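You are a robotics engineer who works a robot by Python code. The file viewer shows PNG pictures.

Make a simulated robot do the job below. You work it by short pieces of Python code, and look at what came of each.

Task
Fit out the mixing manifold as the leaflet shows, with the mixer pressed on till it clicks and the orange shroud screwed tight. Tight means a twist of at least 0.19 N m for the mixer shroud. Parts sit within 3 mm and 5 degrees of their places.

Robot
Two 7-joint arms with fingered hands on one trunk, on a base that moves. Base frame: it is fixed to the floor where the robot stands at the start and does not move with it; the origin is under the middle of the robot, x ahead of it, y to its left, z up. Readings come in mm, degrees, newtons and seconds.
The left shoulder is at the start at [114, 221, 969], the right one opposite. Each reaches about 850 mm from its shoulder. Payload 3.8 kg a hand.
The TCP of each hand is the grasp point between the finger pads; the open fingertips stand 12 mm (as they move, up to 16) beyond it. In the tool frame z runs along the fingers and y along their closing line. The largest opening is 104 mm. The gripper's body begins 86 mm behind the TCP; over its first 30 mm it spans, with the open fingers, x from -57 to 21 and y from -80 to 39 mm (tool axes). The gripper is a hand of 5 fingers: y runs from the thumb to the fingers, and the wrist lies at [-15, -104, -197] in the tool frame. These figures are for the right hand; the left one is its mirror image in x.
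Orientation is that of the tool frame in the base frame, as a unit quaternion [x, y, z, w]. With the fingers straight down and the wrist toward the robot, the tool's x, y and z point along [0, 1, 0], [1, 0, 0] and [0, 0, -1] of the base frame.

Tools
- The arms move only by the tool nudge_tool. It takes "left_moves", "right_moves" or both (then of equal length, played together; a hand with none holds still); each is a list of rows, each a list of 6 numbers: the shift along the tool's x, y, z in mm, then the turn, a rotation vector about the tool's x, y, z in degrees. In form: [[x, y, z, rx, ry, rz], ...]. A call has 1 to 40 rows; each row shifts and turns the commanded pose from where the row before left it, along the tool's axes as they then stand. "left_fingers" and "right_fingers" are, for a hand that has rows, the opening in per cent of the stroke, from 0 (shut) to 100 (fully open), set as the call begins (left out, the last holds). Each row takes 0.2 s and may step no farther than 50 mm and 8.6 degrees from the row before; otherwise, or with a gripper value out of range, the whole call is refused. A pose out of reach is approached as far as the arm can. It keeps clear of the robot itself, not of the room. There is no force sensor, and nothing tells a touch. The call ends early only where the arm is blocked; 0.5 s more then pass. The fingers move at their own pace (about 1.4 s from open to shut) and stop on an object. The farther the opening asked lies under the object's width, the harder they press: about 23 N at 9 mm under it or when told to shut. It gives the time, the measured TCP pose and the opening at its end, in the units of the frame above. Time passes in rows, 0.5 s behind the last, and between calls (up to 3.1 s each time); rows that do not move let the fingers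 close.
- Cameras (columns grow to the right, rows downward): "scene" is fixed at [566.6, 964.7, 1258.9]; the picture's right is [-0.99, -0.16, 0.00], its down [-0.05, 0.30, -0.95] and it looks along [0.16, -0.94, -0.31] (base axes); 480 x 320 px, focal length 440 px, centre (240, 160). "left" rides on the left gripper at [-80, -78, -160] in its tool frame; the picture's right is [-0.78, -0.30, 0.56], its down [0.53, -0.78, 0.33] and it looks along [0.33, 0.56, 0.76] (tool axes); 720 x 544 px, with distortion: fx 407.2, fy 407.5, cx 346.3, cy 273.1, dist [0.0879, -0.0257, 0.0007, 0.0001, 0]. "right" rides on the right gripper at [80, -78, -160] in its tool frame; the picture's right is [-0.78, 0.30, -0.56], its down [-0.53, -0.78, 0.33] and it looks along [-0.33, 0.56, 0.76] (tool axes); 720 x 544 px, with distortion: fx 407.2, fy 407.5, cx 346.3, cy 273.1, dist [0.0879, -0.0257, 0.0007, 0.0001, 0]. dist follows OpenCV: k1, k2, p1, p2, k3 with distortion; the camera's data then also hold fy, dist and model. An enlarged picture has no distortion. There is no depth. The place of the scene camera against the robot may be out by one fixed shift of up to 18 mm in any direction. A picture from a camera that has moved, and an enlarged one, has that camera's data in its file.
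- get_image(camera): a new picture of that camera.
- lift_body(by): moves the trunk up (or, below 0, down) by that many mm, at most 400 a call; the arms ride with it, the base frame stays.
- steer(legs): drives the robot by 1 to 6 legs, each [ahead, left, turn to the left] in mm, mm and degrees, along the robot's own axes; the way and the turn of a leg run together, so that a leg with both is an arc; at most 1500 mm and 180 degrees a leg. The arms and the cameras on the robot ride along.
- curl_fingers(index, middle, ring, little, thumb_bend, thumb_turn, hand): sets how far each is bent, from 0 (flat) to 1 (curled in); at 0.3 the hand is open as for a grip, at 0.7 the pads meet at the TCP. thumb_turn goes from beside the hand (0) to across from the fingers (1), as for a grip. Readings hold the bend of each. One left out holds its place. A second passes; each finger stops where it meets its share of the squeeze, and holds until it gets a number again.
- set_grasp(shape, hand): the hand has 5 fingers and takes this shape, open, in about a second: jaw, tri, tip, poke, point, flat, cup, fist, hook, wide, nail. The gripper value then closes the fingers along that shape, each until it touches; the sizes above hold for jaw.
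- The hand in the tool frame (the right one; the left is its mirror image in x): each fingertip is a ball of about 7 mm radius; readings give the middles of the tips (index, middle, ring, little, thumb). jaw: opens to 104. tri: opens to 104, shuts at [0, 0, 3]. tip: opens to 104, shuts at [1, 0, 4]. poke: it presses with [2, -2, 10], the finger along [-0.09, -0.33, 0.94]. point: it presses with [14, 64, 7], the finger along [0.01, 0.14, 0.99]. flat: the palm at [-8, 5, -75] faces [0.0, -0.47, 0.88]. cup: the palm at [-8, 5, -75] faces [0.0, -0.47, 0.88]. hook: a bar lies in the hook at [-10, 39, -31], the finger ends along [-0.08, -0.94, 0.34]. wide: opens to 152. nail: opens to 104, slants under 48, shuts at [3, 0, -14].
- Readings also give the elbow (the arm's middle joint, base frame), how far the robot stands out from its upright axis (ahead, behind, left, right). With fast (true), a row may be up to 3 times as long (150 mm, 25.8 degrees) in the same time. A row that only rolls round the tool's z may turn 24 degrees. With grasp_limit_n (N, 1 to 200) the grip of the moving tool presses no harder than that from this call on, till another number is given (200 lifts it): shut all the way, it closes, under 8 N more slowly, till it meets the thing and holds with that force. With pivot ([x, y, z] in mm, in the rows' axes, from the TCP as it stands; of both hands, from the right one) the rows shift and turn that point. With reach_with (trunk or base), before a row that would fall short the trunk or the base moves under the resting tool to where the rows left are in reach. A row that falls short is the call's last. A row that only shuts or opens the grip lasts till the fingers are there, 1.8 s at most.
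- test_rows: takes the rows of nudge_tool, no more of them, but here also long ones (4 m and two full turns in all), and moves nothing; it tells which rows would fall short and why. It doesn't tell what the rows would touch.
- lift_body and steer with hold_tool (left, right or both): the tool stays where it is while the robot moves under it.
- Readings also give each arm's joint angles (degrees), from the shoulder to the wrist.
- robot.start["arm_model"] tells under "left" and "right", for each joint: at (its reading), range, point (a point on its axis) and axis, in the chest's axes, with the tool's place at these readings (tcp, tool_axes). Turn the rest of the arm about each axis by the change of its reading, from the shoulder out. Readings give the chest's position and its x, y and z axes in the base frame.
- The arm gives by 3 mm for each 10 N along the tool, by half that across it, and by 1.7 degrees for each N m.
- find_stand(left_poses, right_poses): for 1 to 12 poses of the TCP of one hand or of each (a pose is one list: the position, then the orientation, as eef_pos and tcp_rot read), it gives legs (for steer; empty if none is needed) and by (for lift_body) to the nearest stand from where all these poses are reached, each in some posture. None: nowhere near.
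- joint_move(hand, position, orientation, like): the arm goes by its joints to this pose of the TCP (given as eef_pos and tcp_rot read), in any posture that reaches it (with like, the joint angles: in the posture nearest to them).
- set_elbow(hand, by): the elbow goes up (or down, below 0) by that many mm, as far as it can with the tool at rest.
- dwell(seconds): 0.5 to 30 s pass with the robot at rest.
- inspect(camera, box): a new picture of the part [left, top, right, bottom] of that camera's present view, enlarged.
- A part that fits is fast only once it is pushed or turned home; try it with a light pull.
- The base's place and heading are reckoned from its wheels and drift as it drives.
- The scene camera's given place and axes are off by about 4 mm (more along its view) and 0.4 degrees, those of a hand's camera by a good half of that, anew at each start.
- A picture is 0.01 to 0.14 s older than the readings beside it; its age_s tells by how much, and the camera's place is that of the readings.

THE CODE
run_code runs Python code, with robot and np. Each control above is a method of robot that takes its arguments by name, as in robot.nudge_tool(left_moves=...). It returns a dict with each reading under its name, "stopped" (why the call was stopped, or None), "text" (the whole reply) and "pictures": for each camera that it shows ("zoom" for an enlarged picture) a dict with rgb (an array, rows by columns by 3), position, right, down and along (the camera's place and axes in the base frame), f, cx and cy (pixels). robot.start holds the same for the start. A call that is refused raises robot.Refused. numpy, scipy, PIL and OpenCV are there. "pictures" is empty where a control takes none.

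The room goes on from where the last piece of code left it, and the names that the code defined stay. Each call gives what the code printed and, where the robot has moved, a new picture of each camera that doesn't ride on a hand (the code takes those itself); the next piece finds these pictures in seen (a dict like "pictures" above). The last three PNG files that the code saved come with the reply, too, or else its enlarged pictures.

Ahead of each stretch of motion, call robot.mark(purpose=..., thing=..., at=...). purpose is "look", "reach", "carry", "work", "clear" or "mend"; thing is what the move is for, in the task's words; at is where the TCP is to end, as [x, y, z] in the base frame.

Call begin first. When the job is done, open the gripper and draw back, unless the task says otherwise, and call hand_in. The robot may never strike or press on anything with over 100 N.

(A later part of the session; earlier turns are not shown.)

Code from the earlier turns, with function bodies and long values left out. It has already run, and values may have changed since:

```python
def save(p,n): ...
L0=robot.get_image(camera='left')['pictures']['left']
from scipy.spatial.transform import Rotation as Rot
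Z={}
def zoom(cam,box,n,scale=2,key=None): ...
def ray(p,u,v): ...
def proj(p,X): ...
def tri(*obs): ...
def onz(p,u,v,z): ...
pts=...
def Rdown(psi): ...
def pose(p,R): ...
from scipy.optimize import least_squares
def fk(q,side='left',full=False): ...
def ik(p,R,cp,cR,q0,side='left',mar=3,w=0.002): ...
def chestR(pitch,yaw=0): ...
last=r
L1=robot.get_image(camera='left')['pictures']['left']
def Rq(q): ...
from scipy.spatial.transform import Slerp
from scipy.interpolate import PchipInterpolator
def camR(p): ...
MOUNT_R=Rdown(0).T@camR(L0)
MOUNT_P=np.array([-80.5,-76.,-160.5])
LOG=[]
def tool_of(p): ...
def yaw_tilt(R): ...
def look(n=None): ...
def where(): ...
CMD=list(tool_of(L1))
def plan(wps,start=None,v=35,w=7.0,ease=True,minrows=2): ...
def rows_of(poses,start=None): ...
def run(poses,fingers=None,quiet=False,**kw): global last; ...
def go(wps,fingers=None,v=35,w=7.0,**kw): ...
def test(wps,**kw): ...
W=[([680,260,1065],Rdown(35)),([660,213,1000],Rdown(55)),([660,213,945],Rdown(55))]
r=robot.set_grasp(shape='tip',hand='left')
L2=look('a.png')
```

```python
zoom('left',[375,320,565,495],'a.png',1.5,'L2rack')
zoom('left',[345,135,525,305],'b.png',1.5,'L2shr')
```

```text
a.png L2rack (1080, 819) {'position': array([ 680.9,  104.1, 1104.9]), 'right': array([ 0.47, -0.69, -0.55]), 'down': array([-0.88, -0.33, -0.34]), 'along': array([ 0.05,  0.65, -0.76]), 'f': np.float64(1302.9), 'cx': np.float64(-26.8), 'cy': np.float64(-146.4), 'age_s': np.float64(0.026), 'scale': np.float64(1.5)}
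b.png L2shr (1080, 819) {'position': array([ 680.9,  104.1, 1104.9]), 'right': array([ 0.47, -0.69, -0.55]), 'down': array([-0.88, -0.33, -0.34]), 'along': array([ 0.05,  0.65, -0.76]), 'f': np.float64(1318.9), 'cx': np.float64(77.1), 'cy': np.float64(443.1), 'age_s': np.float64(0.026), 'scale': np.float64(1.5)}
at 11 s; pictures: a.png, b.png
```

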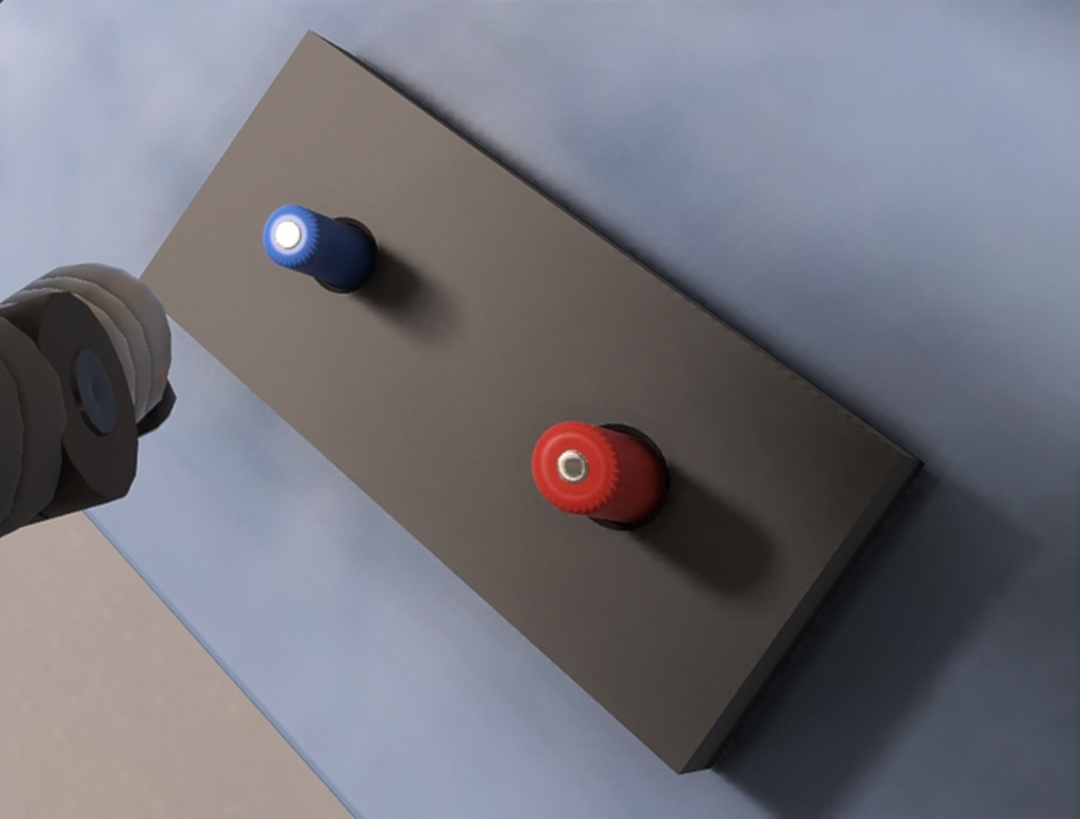

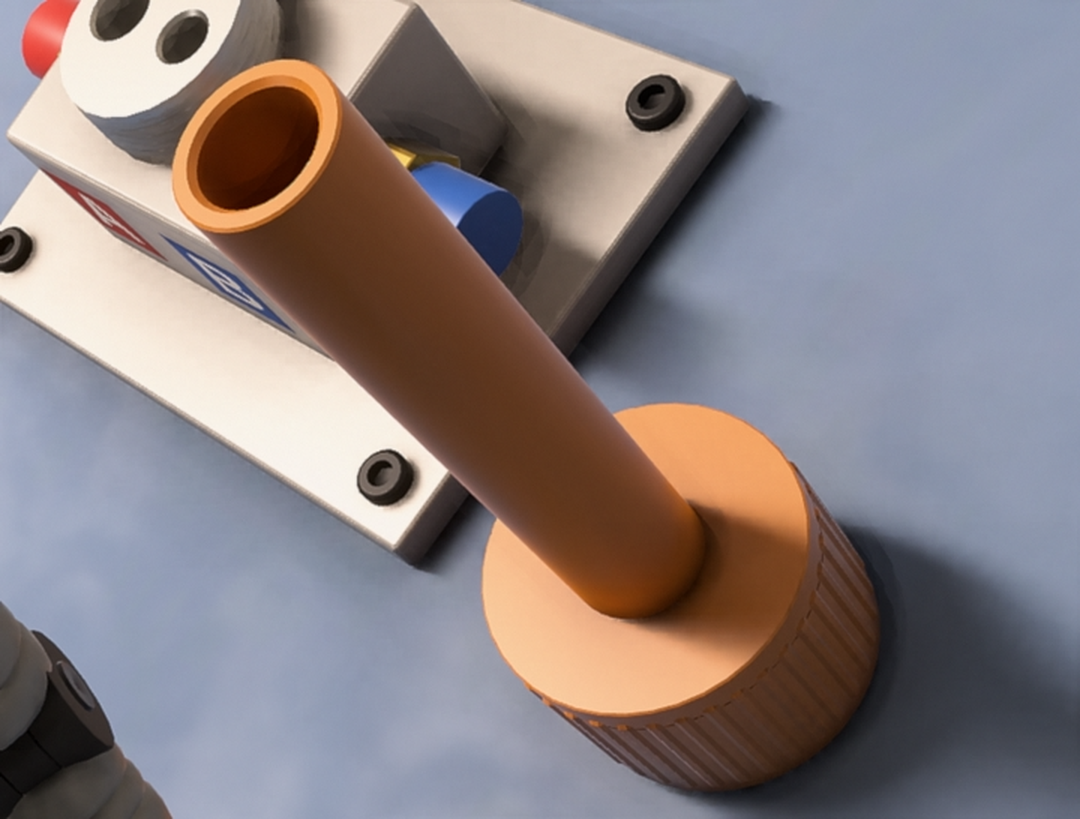

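```python
OBS={k:list(v) for k,v in pts.items() if not k.startswith('mixhub')}
def add(key,**kw):
    for n,(u,v) in kw.items(): OBS.setdefault(n,[]).append((key,u,v))
add('L1boss',holeA=(368.5,459),holeB=(606.5,381))
add('L1man',blkFL=(303,556),blkFR=(708,439),blkBL=(208,299),blkBR=(586,168),plFL=(224,757),plFR=(1002,553),plBL=(67,297),plBR=(747,55))
add('Lman',blkBR=(555,177),plBR=(750,115))
add('L2man',holeA=(229.5,174.5),holeB=(300,205.5),blkFL=(104,317),blkBL=(277,64),blkBR=(559,167),plFL=(58,472),plFR=(537,780),plBL=(352,51),plBR=(920,252),shtop=(384,326))
add('L2rack',blue=(288,234),red=(571.5,466),rkBL=(311,30),rkFR=(680,773),rkBR=(916,460))
add('L2tips',idx2=(207,147),thb2=(345,540)); add('S2tips',idx2=(352,262),thb2=(491,203))
add('Lmix',mixhub=(527,277)); add('Smix',mixhub=(438,522)); add('Rmix',mixhub=(427,633))
PH0={'Lman','Lrack','Lshr','Lmix','Rmix'}
def corr(key,x):
    p=dict(Z[key]); c=key[0]; R=camR(p); o=np.array(p['position'],float)
    i={'S':0,'L':6,'R':12}[c]
    o=o+R@x[i:i+3]; R=R@Rot.from_rotvec(x[i+3:i+6],degrees=True).as_matrix()
    if key in PH0:
        Rz=Rot.from_euler('z',x[20],degrees=True).as_matrix(); o=Rz@o+np.r_[x[18:20],0]; R=Rz@R
    g=(c,)+tuple(np.round(p['position'],0))
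    if g in GR:
        j=21+6*GR[g]; o=o+x[j:j+3]; R=Rot.from_rotvec(x[j+3:j+6],degrees=True).as_matrix()@R
    p['position']=o;p['right'],p['down'],p['along']=R.T
    return p
KNOWN={}
_P,_R=tool_of(L2); KNOWN['idx2']=(_P+_R@np.array([0.4,21.5,4.3]),1.2); KNOWN['thb2']=(_P+_R@np.array([-0.6,-23.4,3.2]),1.2)
LEVEL=[['holeA','holeB'],['blkFL','blkFR','blkBL','blkBR'],['plFL','plFR','plBL','plBR'],['rkFL','rkBL','rkFR','rkBR']]
def BA(sp=0.3,sr=0.05,verbose=True):
    global GR,XC,PT
    keys=sorted({o[0] for v in OBS.values() for o in v}); GR={}
    for k in keys:
        if k[0]!='S': GR.setdefault((k[0],)+tuple(np.round(Z[k]['position'],0)),len(GR))
    names=[n for n in OBS if len(OBS[n])>1]; nc=21+6*len(GR)
    x0=np.r_[np.zeros(nc),np.concatenate([tri(*OBS[n])[0] for n in names])]
    sig=np.r_[[10]*3,[.4]*3,[2.2]*3,[.25]*3,[2.2]*3,[.25]*3,5,5,.4,np.tile([sp]*3+[sr]*3,len(GR))]
    def f(x,det=False):
        C={k:corr(k,x) for k in keys}; res=[x[:nc]/sig]; X=dict(zip(names,x[nc:].reshape(-1,3))); D={}
        for n in names:
            for k,u,v in OBS[n]:
                p=C[k]; dep=(X[n]-p['position'])@p['along']; e=(proj(p,X[n])-[u,v])/p['scale']/p['f']*dep
                s=0.12 if n[:4] in('hole','blue','shto') or n[:3]=='red' else (0.5 if n[:3] in('idx','thb','mix') else 0.3)
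                res.append(e/s); D[n,k]=e
            if n in KNOWN: res.append((X[n]-KNOWN[n][0])/KNOWN[n][1])
        for g in LEVEL:
            z=np.array([X[n][2] for n in g]); res.append((z-z.mean())/0.2)
        return (X,D) if det else np.concatenate(res)
    s=least_squares(f,x0); XC=s.x; PT,D=f(s.x,True)
    if verbose:
        print('cost',round(s.cost,1),'S',XC[:6],'L',XC[6:12],'R',XC[12:18],'odo',XC[18:21]); print(XC[21:nc].reshape(-1,6))
        for n in names: print(n,PT[n],'maxres %.2f'%max(np.linalg.norm(D[n,o[0]]) for o in OBS[n]),(PT[n]-KNOWN[n][0]) if n in KNOWN else '')
BA()
```

```text
cost 30.3 S [ 6.56 12.22  0.85  0.05  0.13  0.17] L [ 0.29  3.51  0.48 -0.11 -0.03 -0.23] R [ 1.66 -0.98 -0.36  0.08  0.15  0.09] odo [-2.37 -1.68  0.26]
[[ 0.1   0.01  0.11 -0.   -0.02 -0.  ]
 [-0.08 -0.08  0.08  0.03  0.    0.01]
 [-0.03  0.01 -0.22 -0.02  0.04  0.  ]
 [ 0.02 -0.01  0.03 -0.   -0.01 -0.  ]]
holeA [785.34 341.66 897.7 ] maxres 0.08 
holeB [782.74 325.75 897.67] maxres 0.24 
blkFL [766.37 368.8  882.99] maxres 0.51 
blkFR [755.71 307.37 883.2 ] maxres 0.29 
blkBL [812.16 361.21 883.09] maxres 0.19 
plFL [750.57 402.31 847.17] maxres 0.47 
plFLb [750.37 402.17 840.06] maxres 0.04 
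plFR [729.72 280.92 847.16] maxres 0.15 
plBL [838.24 387.48 847.18] maxres 0.21 
blue [658.59 216.1  870.47] maxres 0.08 
red [652.84 172.38 870.53] maxres 0.10 
rkFL [639.74 241.5  853.11] maxres 0.16 
rkFLb [639.82 241.6  839.38] maxres 0.17 
rkBL [683.36 235.83 853.16] maxres 0.19 
rkFR [628.15 152.19 853.1 ] maxres 0.16 
rkBR [671.82 145.88 853.01] maxres 0.70 
shtop [734.95 227.9  973.33] maxres 0.06 
mixtip [807.75  41.66 999.57] maxres 0.18 
blkBR [801.68 299.21 883.19] maxres 0.58 
plBR [817.73 265.73 847.13] maxres 0.20 
idx2 [671.43 230.22 939.98] maxres 0.27 [0.1  0.07 0.1 ]
thb2 [646.33 193.92 941.03] maxres 0.34 [-0.11  1.15  0.14]
mixhub [807.78  42.13 857.07] maxres 0.48
at 11 s; pictures: none, as the robot has not moved
```

```python
off=CMD[0]-tool_of(L2)[0]
tgt=np.array([658.6,216.1,870.0])+Rdown(55)@[0.3,0.3,0]
robot.mark(purpose='reach',thing='blue pin',at=[float(a) for a in tgt])
go([(tgt+off+[0,0,25],Rdown(55)),(tgt+off,Rdown(55))],v=20)
zoom('left',[310,280,450,420],'a.png',1.5,'L3')
zoom('scene',[222,200,288,250],'b.png',2,'S3')
def cc(key): return corr(key,XC)
```

```text
t 12.5 rows 6 stopped None | cmd [659.2  217.22 870.86] (np.float64(55.0), array([0., 0.])) | cam [657.4  216.   871.63] (np.float64(54.92), array([0.25, 0.01])) | read [657.0, 218.3, 869.9] w 29.7
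   q [75.5, 39.4, -108.1, 113.1, 40.0, -97.0, 138.0] elbow [507.5, 436.7, 1194.8] chest [234.9, 50.2, 1273.6] tips [[0.4, 21.5, 4.3], [8.7, -4.4, -47.3], [24.8, -7.3, -55.8], [37.1, -8.5, -61.6], [-0.6, -23.4, 3.2]]
a.png L3 (1080, 819) {'position': array([ 678.9,  107.5, 1032.2]), 'right': array([ 0.47, -0.69, -0.56]), 'down': array([-0.88, -0.33, -0.34]), 'along': array([ 0.05,  0.65, -0.76]), 'f': np.float64(1610.2), 'cx': np.float64(227.7), 'cy': np.float64(-27.2), 'age_s': np.float64(0.038), 'scale': np.float64(1.5)}
b.png S3 (960, 640) {'position': array([ 566.6,  964.7, 1258.9]), 'right': array([-0.99, -0.16,  0.  ]), 'down': array([-0.05,  0.3 , -0.95]), 'along': array([ 0.16, -0.94, -0.31]), 'f': np.float64(2813.4), 'cx': np.float64(144.0), 'cy': np.float64(-256.0), 'age_s': np.float64(0.071), 'scale': np.int64(2)}
at 13 s; pictures: scene, a.png, b.png
```

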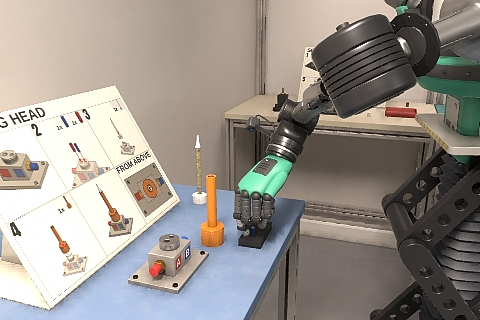

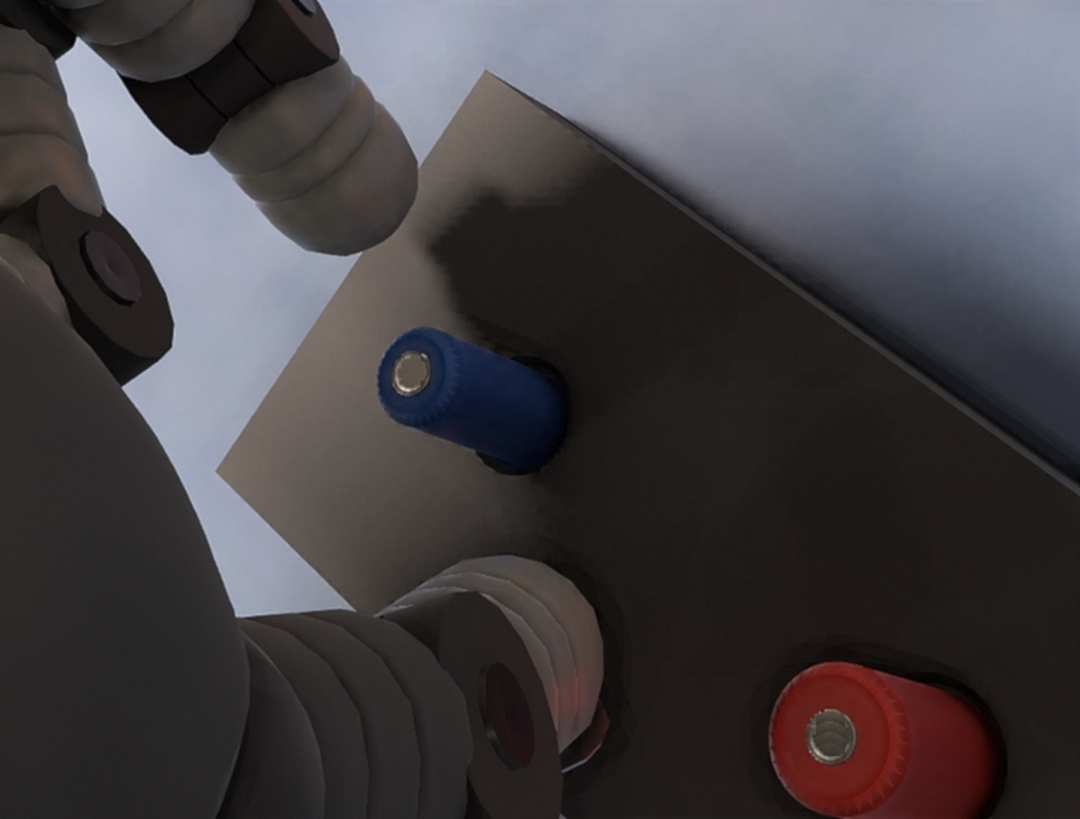

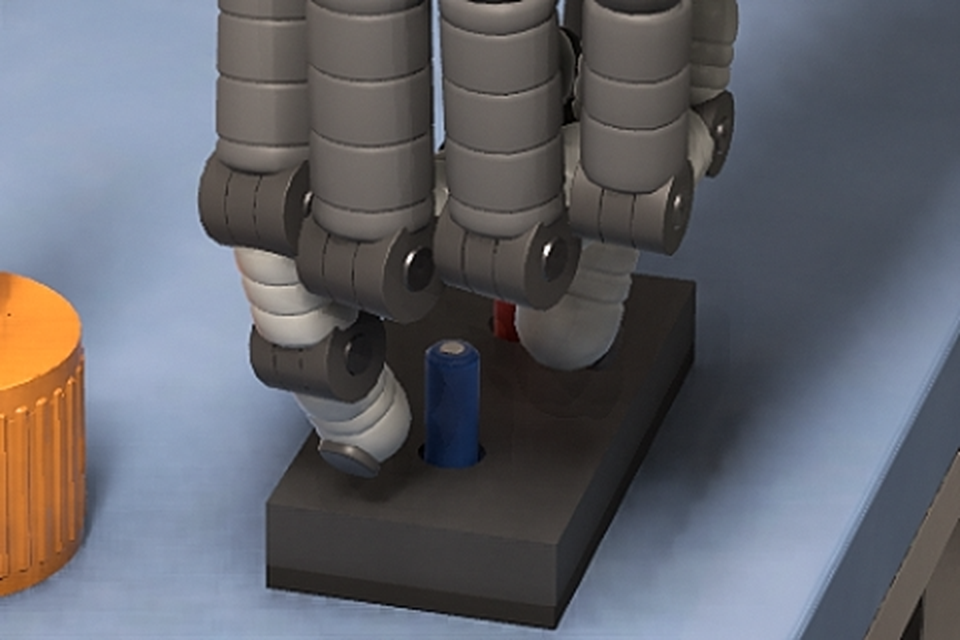

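```python
add('L3',blue=(411,373),red=(831,736),rkBL=(487,70),rkFL=(216,470))
p=cc('L3')
for n in ('blue','red','rkBL','rkFL'): print(n,proj(p,PT[n]))
add('L3',idx3=(341,178),thb3=(505,650)); add('S3',idx3=(363,418),thb3=(567,319))
BA(sp=0.6,sr=0.1)
Pn,Rn=tool_of(Z['L3'])
for n in ('blue','idx3','thb3'): print(n,Rn.T@(PT[n]-Pn))
```

```text
blue [406.91 374.55]
red [822.32 735.97]
rkBL [483.41  74.68]
rkFL [215.65 474.45]
cost 31.0 S [ 5.64 12.07  2.87  0.04  0.18  0.17] L [ 0.41  3.29  0.9  -0.1  -0.   -0.19] R [ 1.38 -0.75 -0.26  0.06  0.13  0.07] odo [-1.63 -1.38  0.23]
[[ 0.17 -0.1   0.21 -0.03 -0.03 -0.01]
 [-0.05 -0.44  0.18  0.06  0.01  0.01]
 [-0.26  0.36 -0.14 -0.01  0.03  0.01]
 [-0.09  0.02 -0.39 -0.03  0.05  0.02]
 [ 0.06 -0.04  0.09 -0.01 -0.02 -0.01]]
holeA [785.58 341.04 897.9 ] maxres 0.06 
holeB [782.97 325.16 897.86] maxres 0.24 
blkFL [766.66 368.14 883.22] maxres 0.51 
blkFR [755.97 306.82 883.42] maxres 0.27 
blkBL [812.36 360.52 883.32] maxres 0.16 
plFL [750.9  401.59 847.48] maxres 0.46 
plFLb [750.72 401.43 840.37] maxres 0.04 
plFR [729.99 280.43 847.47] maxres 0.11 
plBL [838.4  386.71 847.48] maxres 0.22 
blue [658.98 215.83 870.75] maxres 0.08 
red [653.23 172.17 870.76] maxres 0.11 
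rkFL [640.21 241.34 853.49] maxres 0.22 
rkFLb [640.27 241.3  839.71] maxres 0.18 
rkBL [683.74 235.53 853.5 ] maxres 0.18 
rkFR [628.56 152.07 853.43] maxres 0.15 
rkBR [672.14 145.74 853.34] maxres 0.70 
shtop [735.23 227.56 973.36] maxres 0.06 
mixtip [807.78  41.56 999.54] maxres 0.14 
blkBR [801.85 298.63 883.42] maxres 0.59 
plBR [817.82 265.19 847.44] maxres 0.21 
idx2 [671.79 229.97 940.08] maxres 0.31 [ 0.46 -0.18  0.19]
thb2 [646.71 193.74 941.12] maxres 0.34 [0.27 0.97 0.23]
mixhub [807.77  42.01 857.27] maxres 0.47 
idx3 [669.63 233.7  867.52] maxres 0.16 
thb3 [644.43 198.44 868.21] maxres 0.45 
blue [-1.38  0.77  0.89]
idx3 [ 0.18 21.5   4.17]
thb3 [  0.54 -21.84   3.36]
at 13 s; pictures: none, as the robot has not moved
```

```python
def trim(d,n=1,tool=False,**kw):
    d=np.array(d,float); d=CMD[1]@d if tool else d
    return run([(CMD[0]+d*(i+1)/n,CMD[1]) for i in range(n)],**kw)
trim([-1.5,0.8,1.0],tool=True)
zoom('left',[310,280,450,420],'a.png',1.5,'L4')
p=cc('L4')
for n in ('blue','red','rkBL','rkFL'): print(n,proj(p,PT[n]))
Pn,Rn=tool_of(Z['L4']); print(Rn.T@(PT['blue']-Pn))
```

```text
t 13.0 rows 1 stopped None | cmd [660.88 217.01 869.86] (np.float64(55.0), array([0., 0.])) | cam [660.21 215.51 869.54] (np.float64(55.01), array([0.32, 0.03])) | read [658.6, 217.5, 870.8] w 29.7
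   q [75.5, 39.1, -108.0, 112.5, 40.1, -96.8, 137.8] elbow [506.5, 437.5, 1190.5] chest [234.9, 50.2, 1273.6] tips [[0.4, 21.5, 4.3], [8.7, -4.4, -47.3], [24.8, -7.3, -55.8], [37.1, -8.5, -61.6], [-0.6, -23.4, 3.2]]
a.png L4 (1080, 819) {'position': array([ 681.7,  107. , 1030.1]), 'right': array([ 0.47, -0.69, -0.55]), 'down': array([-0.88, -0.33, -0.34]), 'along': array([ 0.05,  0.65, -0.76]), 'f': np.float64(1610.2), 'cx': np.float64(227.7), 'cy': np.float64(-27.2), 'age_s': np.float64(0.036), 'scale': np.float64(1.5)}
blue [371.83 398.8 ]
red [785.92 769.48]
rkBL [453.74  93.02]
rkFL [181.98 494.77]
[ 1.19 -0.44 -1.22]
at 13 s; pictures: scene, a.png
```

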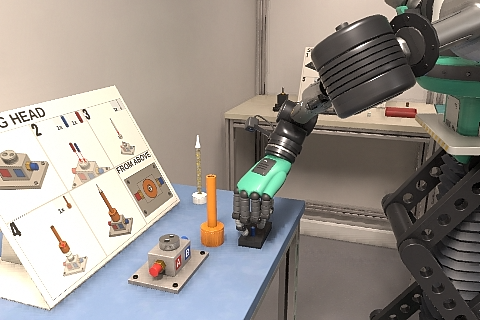

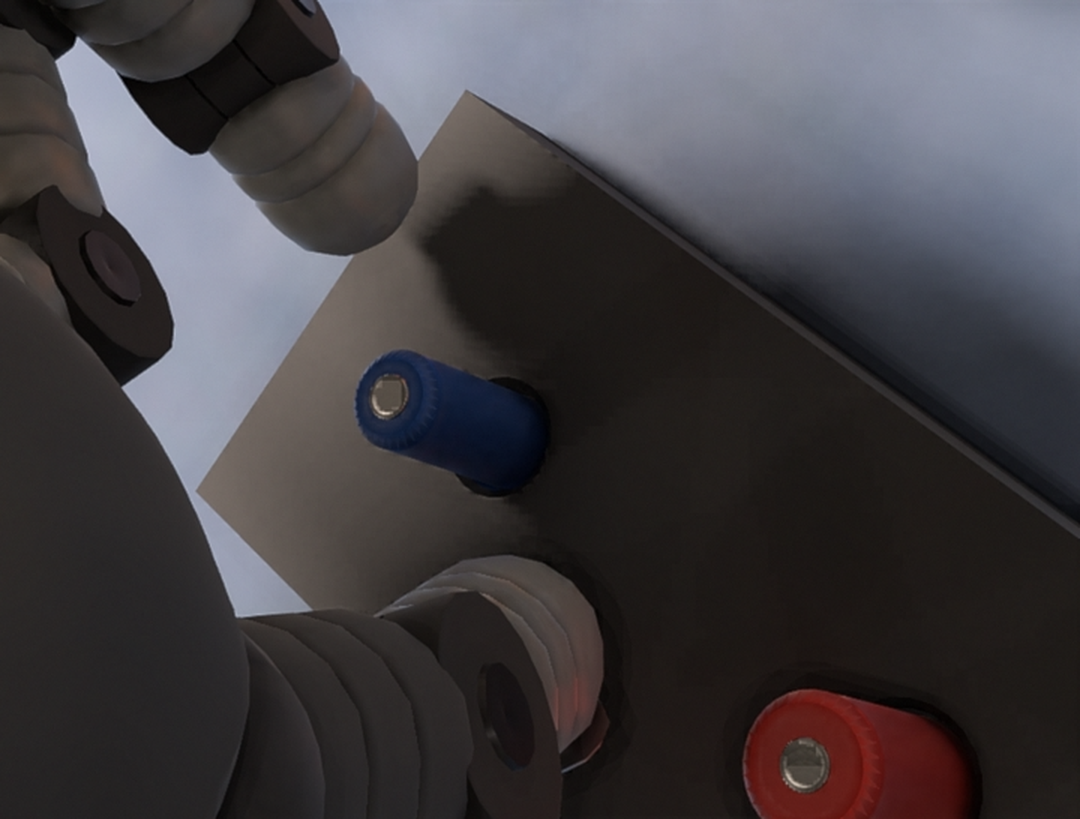

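```python
add('L4',blue=(389,396),red=(805,765),rkBL=(467,90),rkFL=(197,490))
def true_tool(p):
    """tool pose from a corrected camera"""
    R=camR(p)@Rot.from_rotvec(XC[9:12],degrees=True).as_matrix().T; o=p['position']-R@XC[6:9]
    Rt=R@MOUNT_R.T; return o-Rt@MOUNT_P,Rt
BA(sp=0.8,sr=0.1)
for k,ns in (('L2tips',('idx2','thb2')),('L3',('blue','idx3','thb3')),('L4',('blue',))):
    Pn,Rn=true_tool(cc(k)); print(k,Pn,yaw_tilt(Rn))
    for n in ns: print('  ',n,Rn.T@(PT[n]-Pn))
```

```text
cost 31.6 S [ 5.45 12.12  2.31  0.05  0.19  0.19] L [ 0.16  3.28  0.74 -0.09 -0.01 -0.18] R [ 1.43 -0.79 -0.27  0.06  0.13  0.07] odo [-1.78 -1.56  0.23]
[[ 0.25 -0.2   0.29 -0.04 -0.02 -0.01]
 [ 0.11 -0.69  0.    0.05 -0.    0.01]
 [-0.13  0.21 -0.45 -0.03  0.01  0.01]
 [-0.53  0.41  0.45  0.02  0.03  0.01]
 [-0.16  0.04 -0.52 -0.03  0.04  0.02]
 [ 0.12 -0.08  0.17 -0.01 -0.02 -0.01]]
holeA [785.81 341.06 897.84] maxres 0.05 
holeB [783.19 325.16 897.8 ] maxres 0.24 
blkFL [766.87 368.18 883.15] maxres 0.51 
blkFR [756.16 306.82 883.35] maxres 0.27 
blkBL [812.61 360.55 883.25] maxres 0.16 
plFL [751.12 401.67 847.38] maxres 0.46 
plFLb [750.94 401.5  840.25] maxres 0.04 
plFR [730.16 280.4  847.38] maxres 0.11 
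plBL [838.69 386.75 847.39] maxres 0.22 
blue [659.07 215.76 870.63] maxres 0.08 
red [653.32 172.08 870.66] maxres 0.10 
rkFL [640.35 241.32 853.37] maxres 0.26 
rkFLb [640.37 241.26 839.57] maxres 0.18 
rkBL [683.86 235.5  853.39] maxres 0.17 
rkFR [628.63 151.97 853.31] maxres 0.15 
rkBR [672.24 145.62 853.22] maxres 0.70 
shtop [735.37 227.49 973.36] maxres 0.06 
mixtip [807.91  41.35 999.58] maxres 0.15 
blkBR [802.08 298.61 883.35] maxres 0.60 
plBR [818.07 265.13 847.35] maxres 0.20 
idx2 [671.88 229.93 940.03] maxres 0.32 [ 0.54 -0.22  0.15]
thb2 [646.77 193.67 941.07] maxres 0.33 [0.33 0.9  0.18]
mixhub [807.94  41.81 857.22] maxres 0.47 
idx3 [669.74 233.64 867.41] maxres 0.16 
thb3 [644.51 198.37 868.1 ] maxres 0.45 
L2tips [659.42 211.75 944.24] (np.float64(55.08), array([ 0.32, -0.02]))
   idx2 [ 0.21 22.03  4.27]
   thb2 [  0.04 -22.07   3.1 ]
L3 [657.24 216.13 871.13] (np.float64(54.93), array([ 0.24, -0.01]))
   blue [-1.72  0.75  0.51]
   idx3 [-0.16 21.5   3.78]
   thb3 [  0.22 -21.86   2.98]
L4 [659.59 215.98 870.04] (np.float64(55.02), array([0.29, 0.05]))
   blue [ 0.29 -0.47 -0.59]
at 13 s; pictures: none, as the robot has not moved
```

```python
r=trim([0,0,0],fingers=0,grasp_limit_n=14)
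zoom('left',[310,280,450,420],'a.png',1.5,'L5')
zoom('scene',[222,200,288,250],'b.png',2,'S5')
```

```text
t 14.9 rows 1 stopped None | cmd [660.88 217.01 869.86] (np.float64(55.0), array([0., 0.])) | cam [660.01 215.42 869.55] (np.float64(55.01), array([0.31, 0.03])) | read [658.4, 217.5, 870.8] w 5.0
   q [75.5, 39.1, -108.0, 112.6, 40.1, -96.9, 137.8] elbow [506.5, 437.5, 1190.5] chest [234.9, 50.1, 1273.6] tips [[-5.2, 8.3, 4.0], [8.8, -2.6, -52.2], [25.4, -6.7, -60.2], [36.2, -8.2, -65.0], [2.1, -7.4, 2.2]]
a.png L5 (1080, 819) {'position': array([ 681.5,  106.9, 1030.1]), 'right': array([ 0.47, -0.69, -0.55]), 'down': array([-0.88, -0.33, -0.34]), 'along': array([ 0.05,  0.65, -0.76]), 'f': np.float64(1610.2), 'cx': np.float64(227.7), 'cy': np.float64(-27.2), 'age_s': np.float64(0.03), 'scale': np.float64(1.5)}
b.png S5 (960, 640) {'position': array([ 566.6,  964.7, 1258.9]), 'right': array([-0.99, -0.16,  0.  ]), 'down': array([-0.05,  0.3 , -0.95]), 'along': array([ 0.16, -0.94, -0.31]), 'f': np.float64(2813.4), 'cx': np.float64(144.0), 'cy': np.float64(-256.0), 'age_s': np.float64(0.063), 'scale': np.int64(2)}
at 15 s; pictures: scene, a.png, b.png
```

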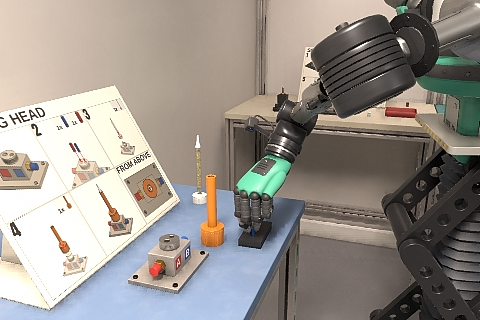

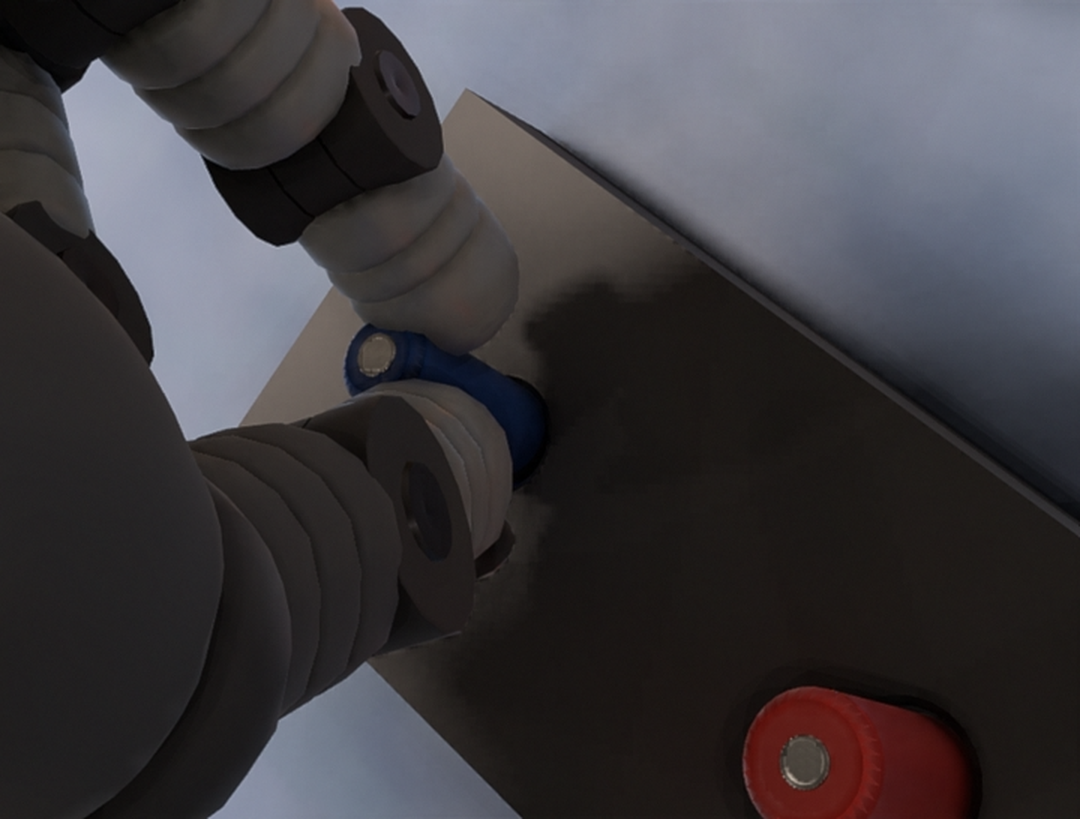

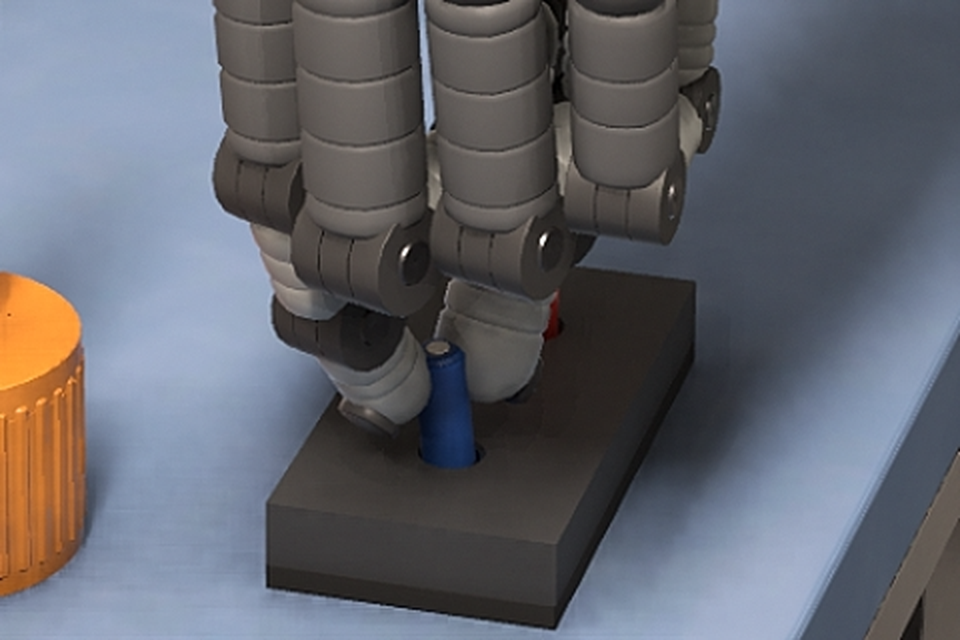

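```python
def pnp(key,obs,sp=0.8,sr=0.1,prior=None):
    """refine a hand picture's pose on known points"""
    p0=corr_fixed(key) if prior is None else prior
    def mk(x):
        p=dict(p0); R=Rot.from_rotvec(x[3:],degrees=True).as_matrix()@camR(p0); piv=p0['position']+190*p0['along']
        p['position']=piv+x[:3]+Rot.from_rotvec(x[3:],degrees=True).apply(p0['position']-piv); p['right'],p['down'],p['along']=R.T; return p
    def f(x):
        p=mk(x); r=[x[:3]/sp,x[3:]/sr]
        for n,uv in obs.items():
            X=PT[n] if isinstance(n,str) else np.array(n); dep=(X-p['position'])@p['along']
            r.append((proj(p,X)-uv)/p['scale']/p['f']*dep/(0.1 if str(n)[:3] in('hol','red','blu') else 0.25))
        return np.concatenate(r)
    s=least_squares(f,np.zeros(6)); print('pnp',key,s.x,'res',np.round(s.fun[6:],1)); return mk(s.x)
def corr_fixed(key):
    p=dict(Z[key]); i={'S':0,'L':6,'R':12}[key[0]]; R=camR(p)
    p['position']=np.array(p['position'],float)+R@XC[i:i+3]; p['right'],p['down'],p['along']=(R@Rot.from_rotvec(XC[i+3:i+6],degrees=True).as_matrix()).T; return p
p5=pnp('L5',{'red':(804,762),'rkBL':(467,89)}); s5=corr_fixed('S5')
Pn,Rn=true_tool(p5); X,e=tri((p5,377,355),(s5,439,348)); print(Pn,X,e,Rn.T@(X-Pn))
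for n,a,b in (('idx',(447,280),(388,392)),('thb',(415,470),(495,355))):
    X,e=tri((p5,*a),(s5,*b)); print(n,Rn.T@(X-Pn),e)
print(last['left_bend'])
zoom('left',[335,315,395,375],'a.png',1.5,'L5b')
zoom('scene',[240,220,270,242],'b.png',2,'S5b')
```

```text
pnp L5 [-0.53  0.41  0.42 -0.    0.   -0.02] res [-0.1  0.1 -0.  -0.2]
[659.47 215.84 869.97] [661.1  217.72 871.53] [0.17 0.17] [-0.27  2.48 -1.55]
idx [-5.11  8.39  5.23] [0.27 0.27]
thb [ 2.1  -6.4   1.95] [0.78 0.78]
[0.7, 0.96, 0.98, 0.99, 0.69, 1.0]
a.png L5b (1080, 819) {'position': array([ 681.5,  106.9, 1030.1]), 'right': array([ 0.47, -0.69, -0.55]), 'down': array([-0.88, -0.33, -0.34]), 'along': array([ 0.05,  0.65, -0.76]), 'f': np.float64(3742.7), 'cx': np.float64(188.5), 'cy': np.float64(-383.9), 'age_s': np.float64(0.03), 'scale': np.float64(1.5)}
b.png S5b (960, 640) {'position': array([ 566.6,  964.7, 1258.9]), 'right': array([-0.99, -0.16,  0.  ]), 'down': array([-0.05,  0.3 , -0.95]), 'along': array([ 0.16, -0.94, -0.31]), 'f': np.float64(6394.1), 'cx': np.float64(21.8), 'cy': np.float64(-872.7), 'age_s': np.float64(0.063), 'scale': np.int64(2)}
at 15 s; pictures: a.png, b.png
```

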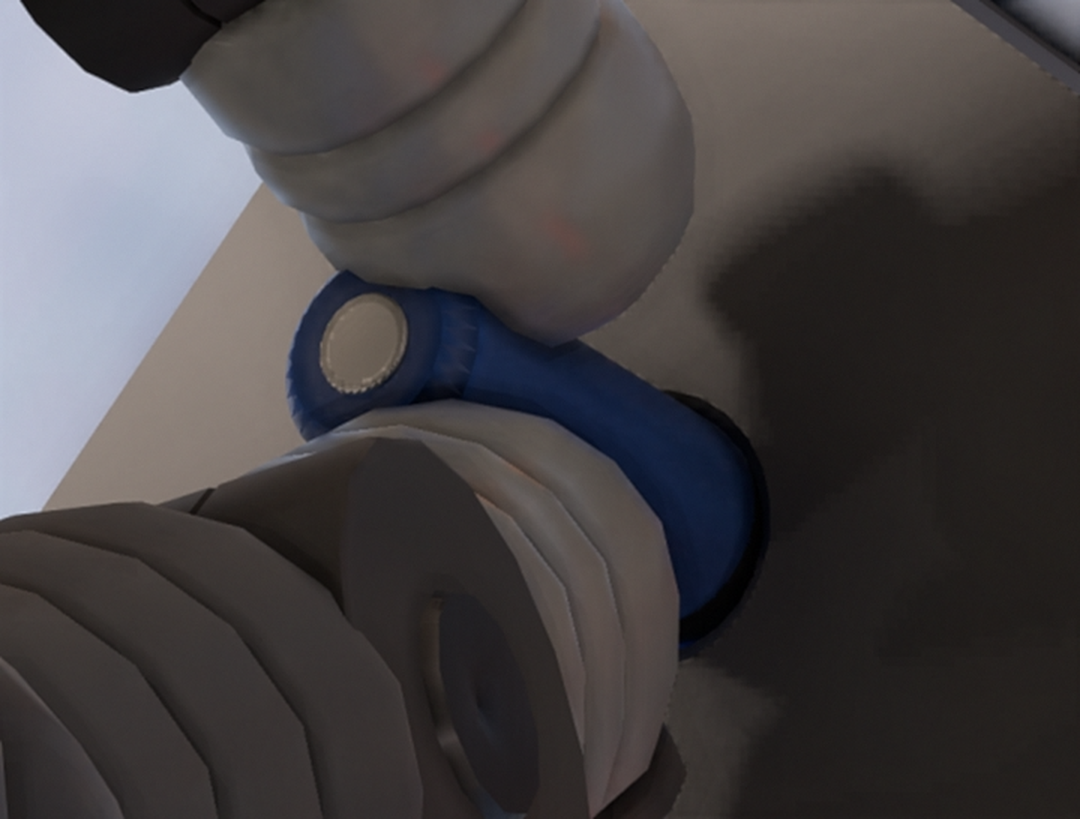

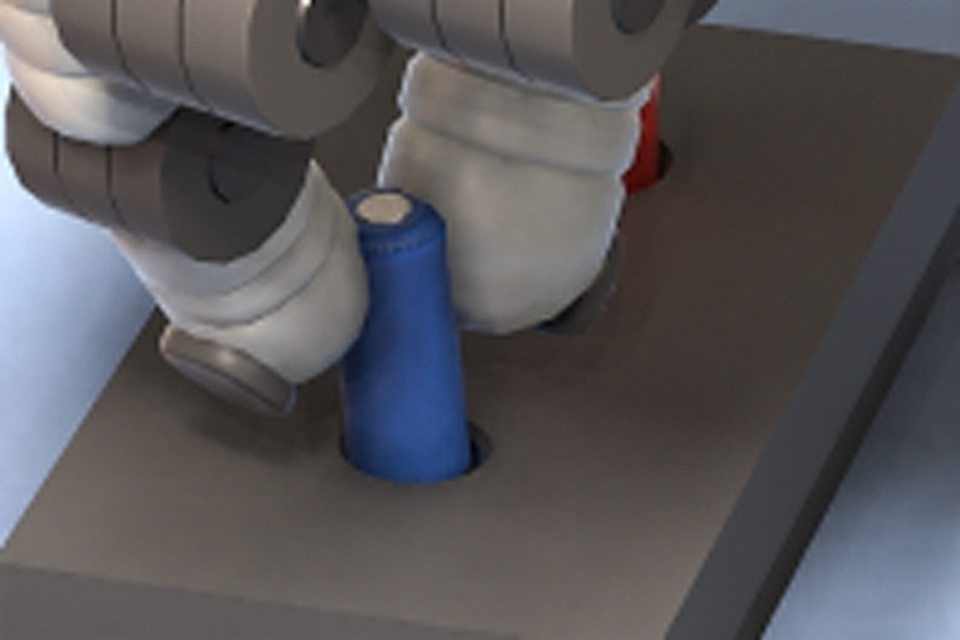

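```python
robot.mark(purpose='carry',thing='blue pin',at=[783,325,912])
P0=CMD[0].copy()
run([(P0+[0.3,0.3,z],CMD[1]) for z in (3,8,15,24,34,42)])
zoom('left',[325,305,425,385],'a.png',1.5,'L6')
zoom('scene',[230,198,275,228],'b.png',2,'S6')
```

```text
t 16.5 rows 6 stopped None | cmd [661.18 217.31 911.86] (np.float64(55.0), array([0., 0.])) | cam [660.22 215.52 912.32] (np.float64(55.04), array([ 0.3 , -0.03])) | read [660.3, 217.1, 912.5] w 2.9
   q [80.0, 41.1, -105.9, 117.2, 44.4, -100.4, 136.5] elbow [506.4, 442.1, 1212.1] chest [235.6, 49.4, 1271.7] tips [[-1.3, 10.3, 3.4], [8.2, -1.9, -59.0], [25.6, -4.4, -65.9], [37.5, -5.2, -70.2], [-1.0, -8.2, 1.9]]
a.png L6 (1080, 819) {'position': array([ 681.8,  107.2, 1073. ]), 'right': array([ 0.47, -0.69, -0.55]), 'down': array([-0.88, -0.33, -0.34]), 'along': array([ 0.05,  0.65, -0.76]), 'f': np.float64(2806.1), 'cx': np.float64(163.0), 'cy': np.float64(-218.7), 'age_s': np.float64(0.024), 'scale': np.float64(1.5)}
b.png S6 (960, 640) {'position': array([ 566.6,  964.7, 1258.9]), 'right': array([-0.99, -0.16,  0.  ]), 'down': array([-0.05,  0.3 , -0.95]), 'along': array([ 0.16, -0.94, -0.31]), 'f': np.float64(4689.0), 'cx': np.float64(106.7), 'cy': np.float64(-405.3), 'age_s': np.float64(0.124), 'scale': np.int64(2)}
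at 17 s; pictures: scene, a.png, b.png
```

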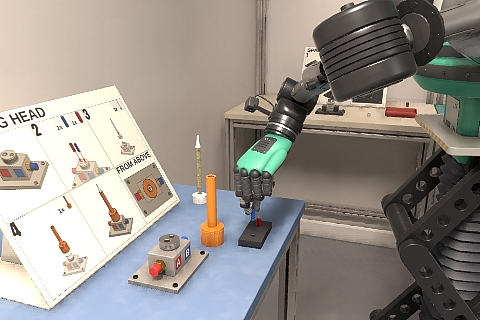

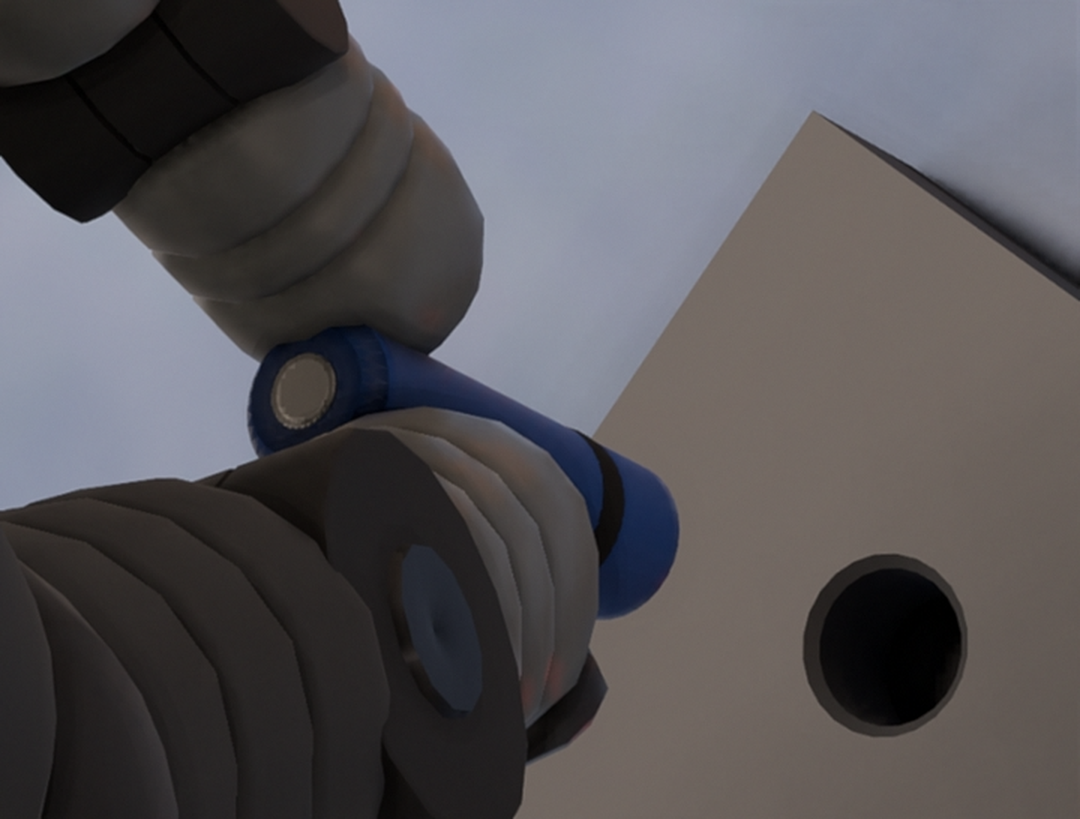

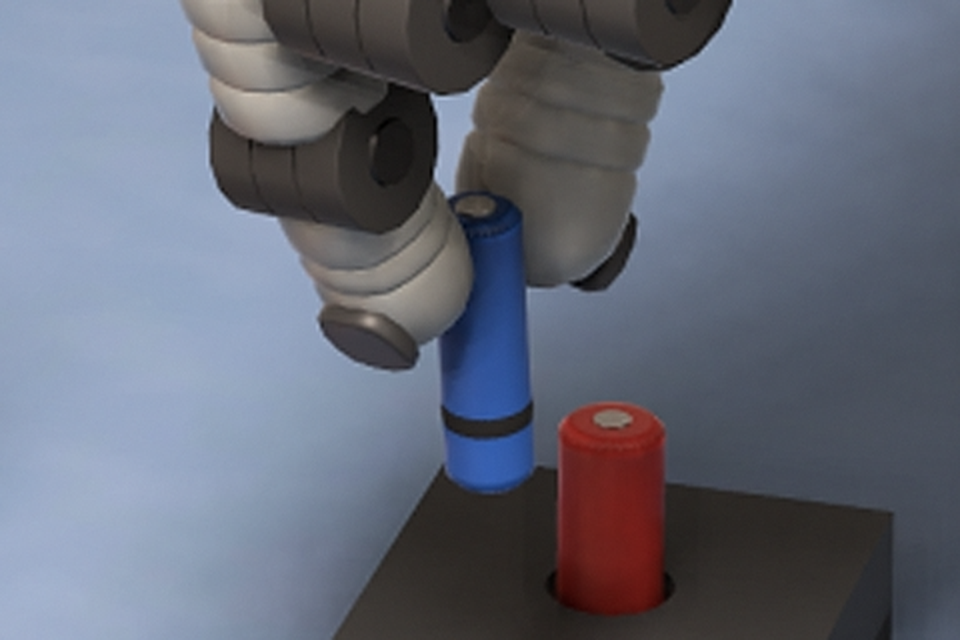

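```python
def axis_of(a,b):
    v=np.array([a,b,-1.]);return v/np.linalg.norm(v)
def fit_cyl(views,T0,r0,L0_,fixr=None,fixL=None,cham=0.35,verbose=True):
    """views: list of (cam, dict(top=(u,v), sil=[..], rim=[..]));  returns top, axis(down), r, L"""
    def f(x):
        T=x[:3];a=axis_of(*x[3:5]);r=x[5];L=x[6];res=[(r-r0)/(fixr or 1),(L-L0_)/(fixL or 5),x[3]/.5,x[4]/.5]
        for p,o in views:
            w=0.08 if p['tag']=='L' else 0.15
            if 'top' in o:
                dep=(T-p['position'])@p['along']; res+=list((proj(p,T)-o['top'])/p['scale']/p['f']*dep/w)
            for uv in o.get('sil',[]):
                c,d=ray(p,*uv);n=np.cross(d,a);n/=np.linalg.norm(n);res.append((abs((c-T)@n)-r)/w)
            for uv in o.get('rim',[]):
                c,d=ray(p,*uv);B=T+a*(L-cham);X=c+d*((B-c)@a)/(d@a);res.append((np.linalg.norm(X-B)-(r-cham*.5))/(2*w))
        return np.array(res)
    s=least_squares(f,np.r_[T0,0,0,r0,L0_]);x=s.x
    if verbose: print('cyl top',x[:3],'tilt',np.degrees(x[3:5]),'r %.2f L %.2f'%(x[5],x[6]),'res',np.round(s.fun[4:],1))
    return x[:3],axis_of(*x[3:5]),x[5],x[6]
def tag(p,t): p=dict(p);p['tag']=t;return p
def same_pose(p,key):
    q=dict(Z[key])
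    for k in ('position','right','down','along'): q[k]=p[k]
    q['tag']=key[0]; return q
# rack hole for the blue pin = known point
PT['rkhole']=np.r_[PT['blue'][:2],853.35]
p6=tag(pnp('L6',{'rkBL':(814,111),'rkhole':(885.5,645)}),'L'); s6=tag(corr_fixed('S6'),'S')
print(proj(s6,PT['red']))
Pn,Rn=true_tool(p6)
T,a,r_,L_=fit_cyl([(p6,dict(top=(304,391),sil=[(430,356),(500,391),(575,428),(640,465)],rim=[(679,535),(660,590),(610,618)])),
 (s6,dict(top=(474,206),sil=[(523,250),(528,330),(532,390),(534,455),(439,350),(441,395),(444,460)],rim=[(490,494)]))],Pn,4,27)
print('tool',Pn,yaw_tilt(Rn)); print('top',Rn.T@(T-Pn),'axis',Rn.T@a,'bottom',Rn.T@(T+a*L_-Pn))
```

```text
pnp L6 [-0.21 -0.31 -0.21 -0.01  0.01 -0.01] res [ 0.4  0.2 -0.4 -0. ]
[612.27 419.3 ]
cyl top [660.4  217.74 911.85] tilt [-2.6  -5.11] r 4.09 L 26.97 res [-0.1  0.3 -0.1  0.7  1.8  0.1 -0.1  0.1 -0.8 -0.2 -0.1 -0.   0.3  0.7 -0.2 -2.1 -1.7 -1.2  0.2]
tool [660.01 215.21 912.11] (np.float64(55.04), array([ 0.3 , -0.04]))
top [1.13 2.3  0.27] axis [-0.01 -0.1   0.99] bottom [ 0.88 -0.43 27.1 ]
at 17 s; pictures: none, as the robot has not moved
```

```python
def upright(psi,a_tool):
    a=np.array(a_tool)/np.linalg.norm(a_tool); ax=np.cross(a,[0,0,1.]); s=np.linalg.norm(ax)
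    return Rdown(psi)@Rot.from_rotvec(ax/s*np.arcsin(s)).as_matrix() if s>1e-9 else Rdown(psi)
a_t=Rn.T@a; b_t=Rn.T@(T+a*L_-Pn)
Rt=upright(20,a_t); off=np.array([0.8,1.0,0.])
Pt=PT['holeB']+[0,0,5]-Rt@b_t+off
W=[([680,280,940],Rdown(42)),(Pt+[-35,0,18],upright(24,a_t)),(Pt+[-3,0,8],Rt),(Pt,Rt)]
test(W)
go(W,v=30)
zoom('left',[325,305,445,395],'a.png',1.5,'L7')
zoom('scene',[145,208,199,250],'b.png',2,'S7')
```

```text
every row is in reach
left fingertips at the last pose, as now bent (base frame): [[792.0, 326.0, 929.0], [771.0, 328.0, 990.0], [763.0, 344.0, 997.0], [756.0, 354.0, 1001.0], [774.0, 321.0, 928.0]]
t 18.8 rows 9 stopped None | cmd [782.2  324.31 929.8 ] (np.float64(19.97), array([5.26, 2.48])) | cam [780.07 321.49 929.86] (np.float64(19.99), array([5.52, 2.66])) | read [780.6, 323.8, 931.6] w 0.0
   q [88.6, 59.1, -111.5, 107.9, 32.6, -61.2, 92.3] elbow [446.1, 510.3, 1246.7] chest [235.2, 50.4, 1270.8] tips [[-1.7, 5.5, 3.9], [8.4, -2.6, -58.8], [25.3, -6.6, -64.9], [35.4, -6.2, -69.9], [1.0, -4.0, 2.6]]
a.png L7 (1080, 819) {'position': array([ 721.1,  212.7, 1080.4]), 'right': array([ 0.04, -0.8 , -0.59]), 'down': array([-0.88,  0.25, -0.41]), 'along': array([ 0.48,  0.54, -0.69]), 'f': np.float64(2454.3), 'cx': np.float64(128.2), 'cy': np.float64(-186.5), 'age_s': np.float64(0.041), 'scale': np.float64(1.5)}
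b.png S7 (960, 640) {'position': array([ 566.6,  964.7, 1258.9]), 'right': array([-0.99, -0.16,  0.  ]), 'down': array([-0.05,  0.3 , -0.95]), 'along': array([ 0.16, -0.94, -0.31]), 'f': np.float64(3349.3), 'cx': np.float64(758.1), 'cy': np.float64(-365.7), 'age_s': np.float64(0.081), 'scale': np.int64(2)}
at 21 s; pictures: scene, a.png, b.png
```

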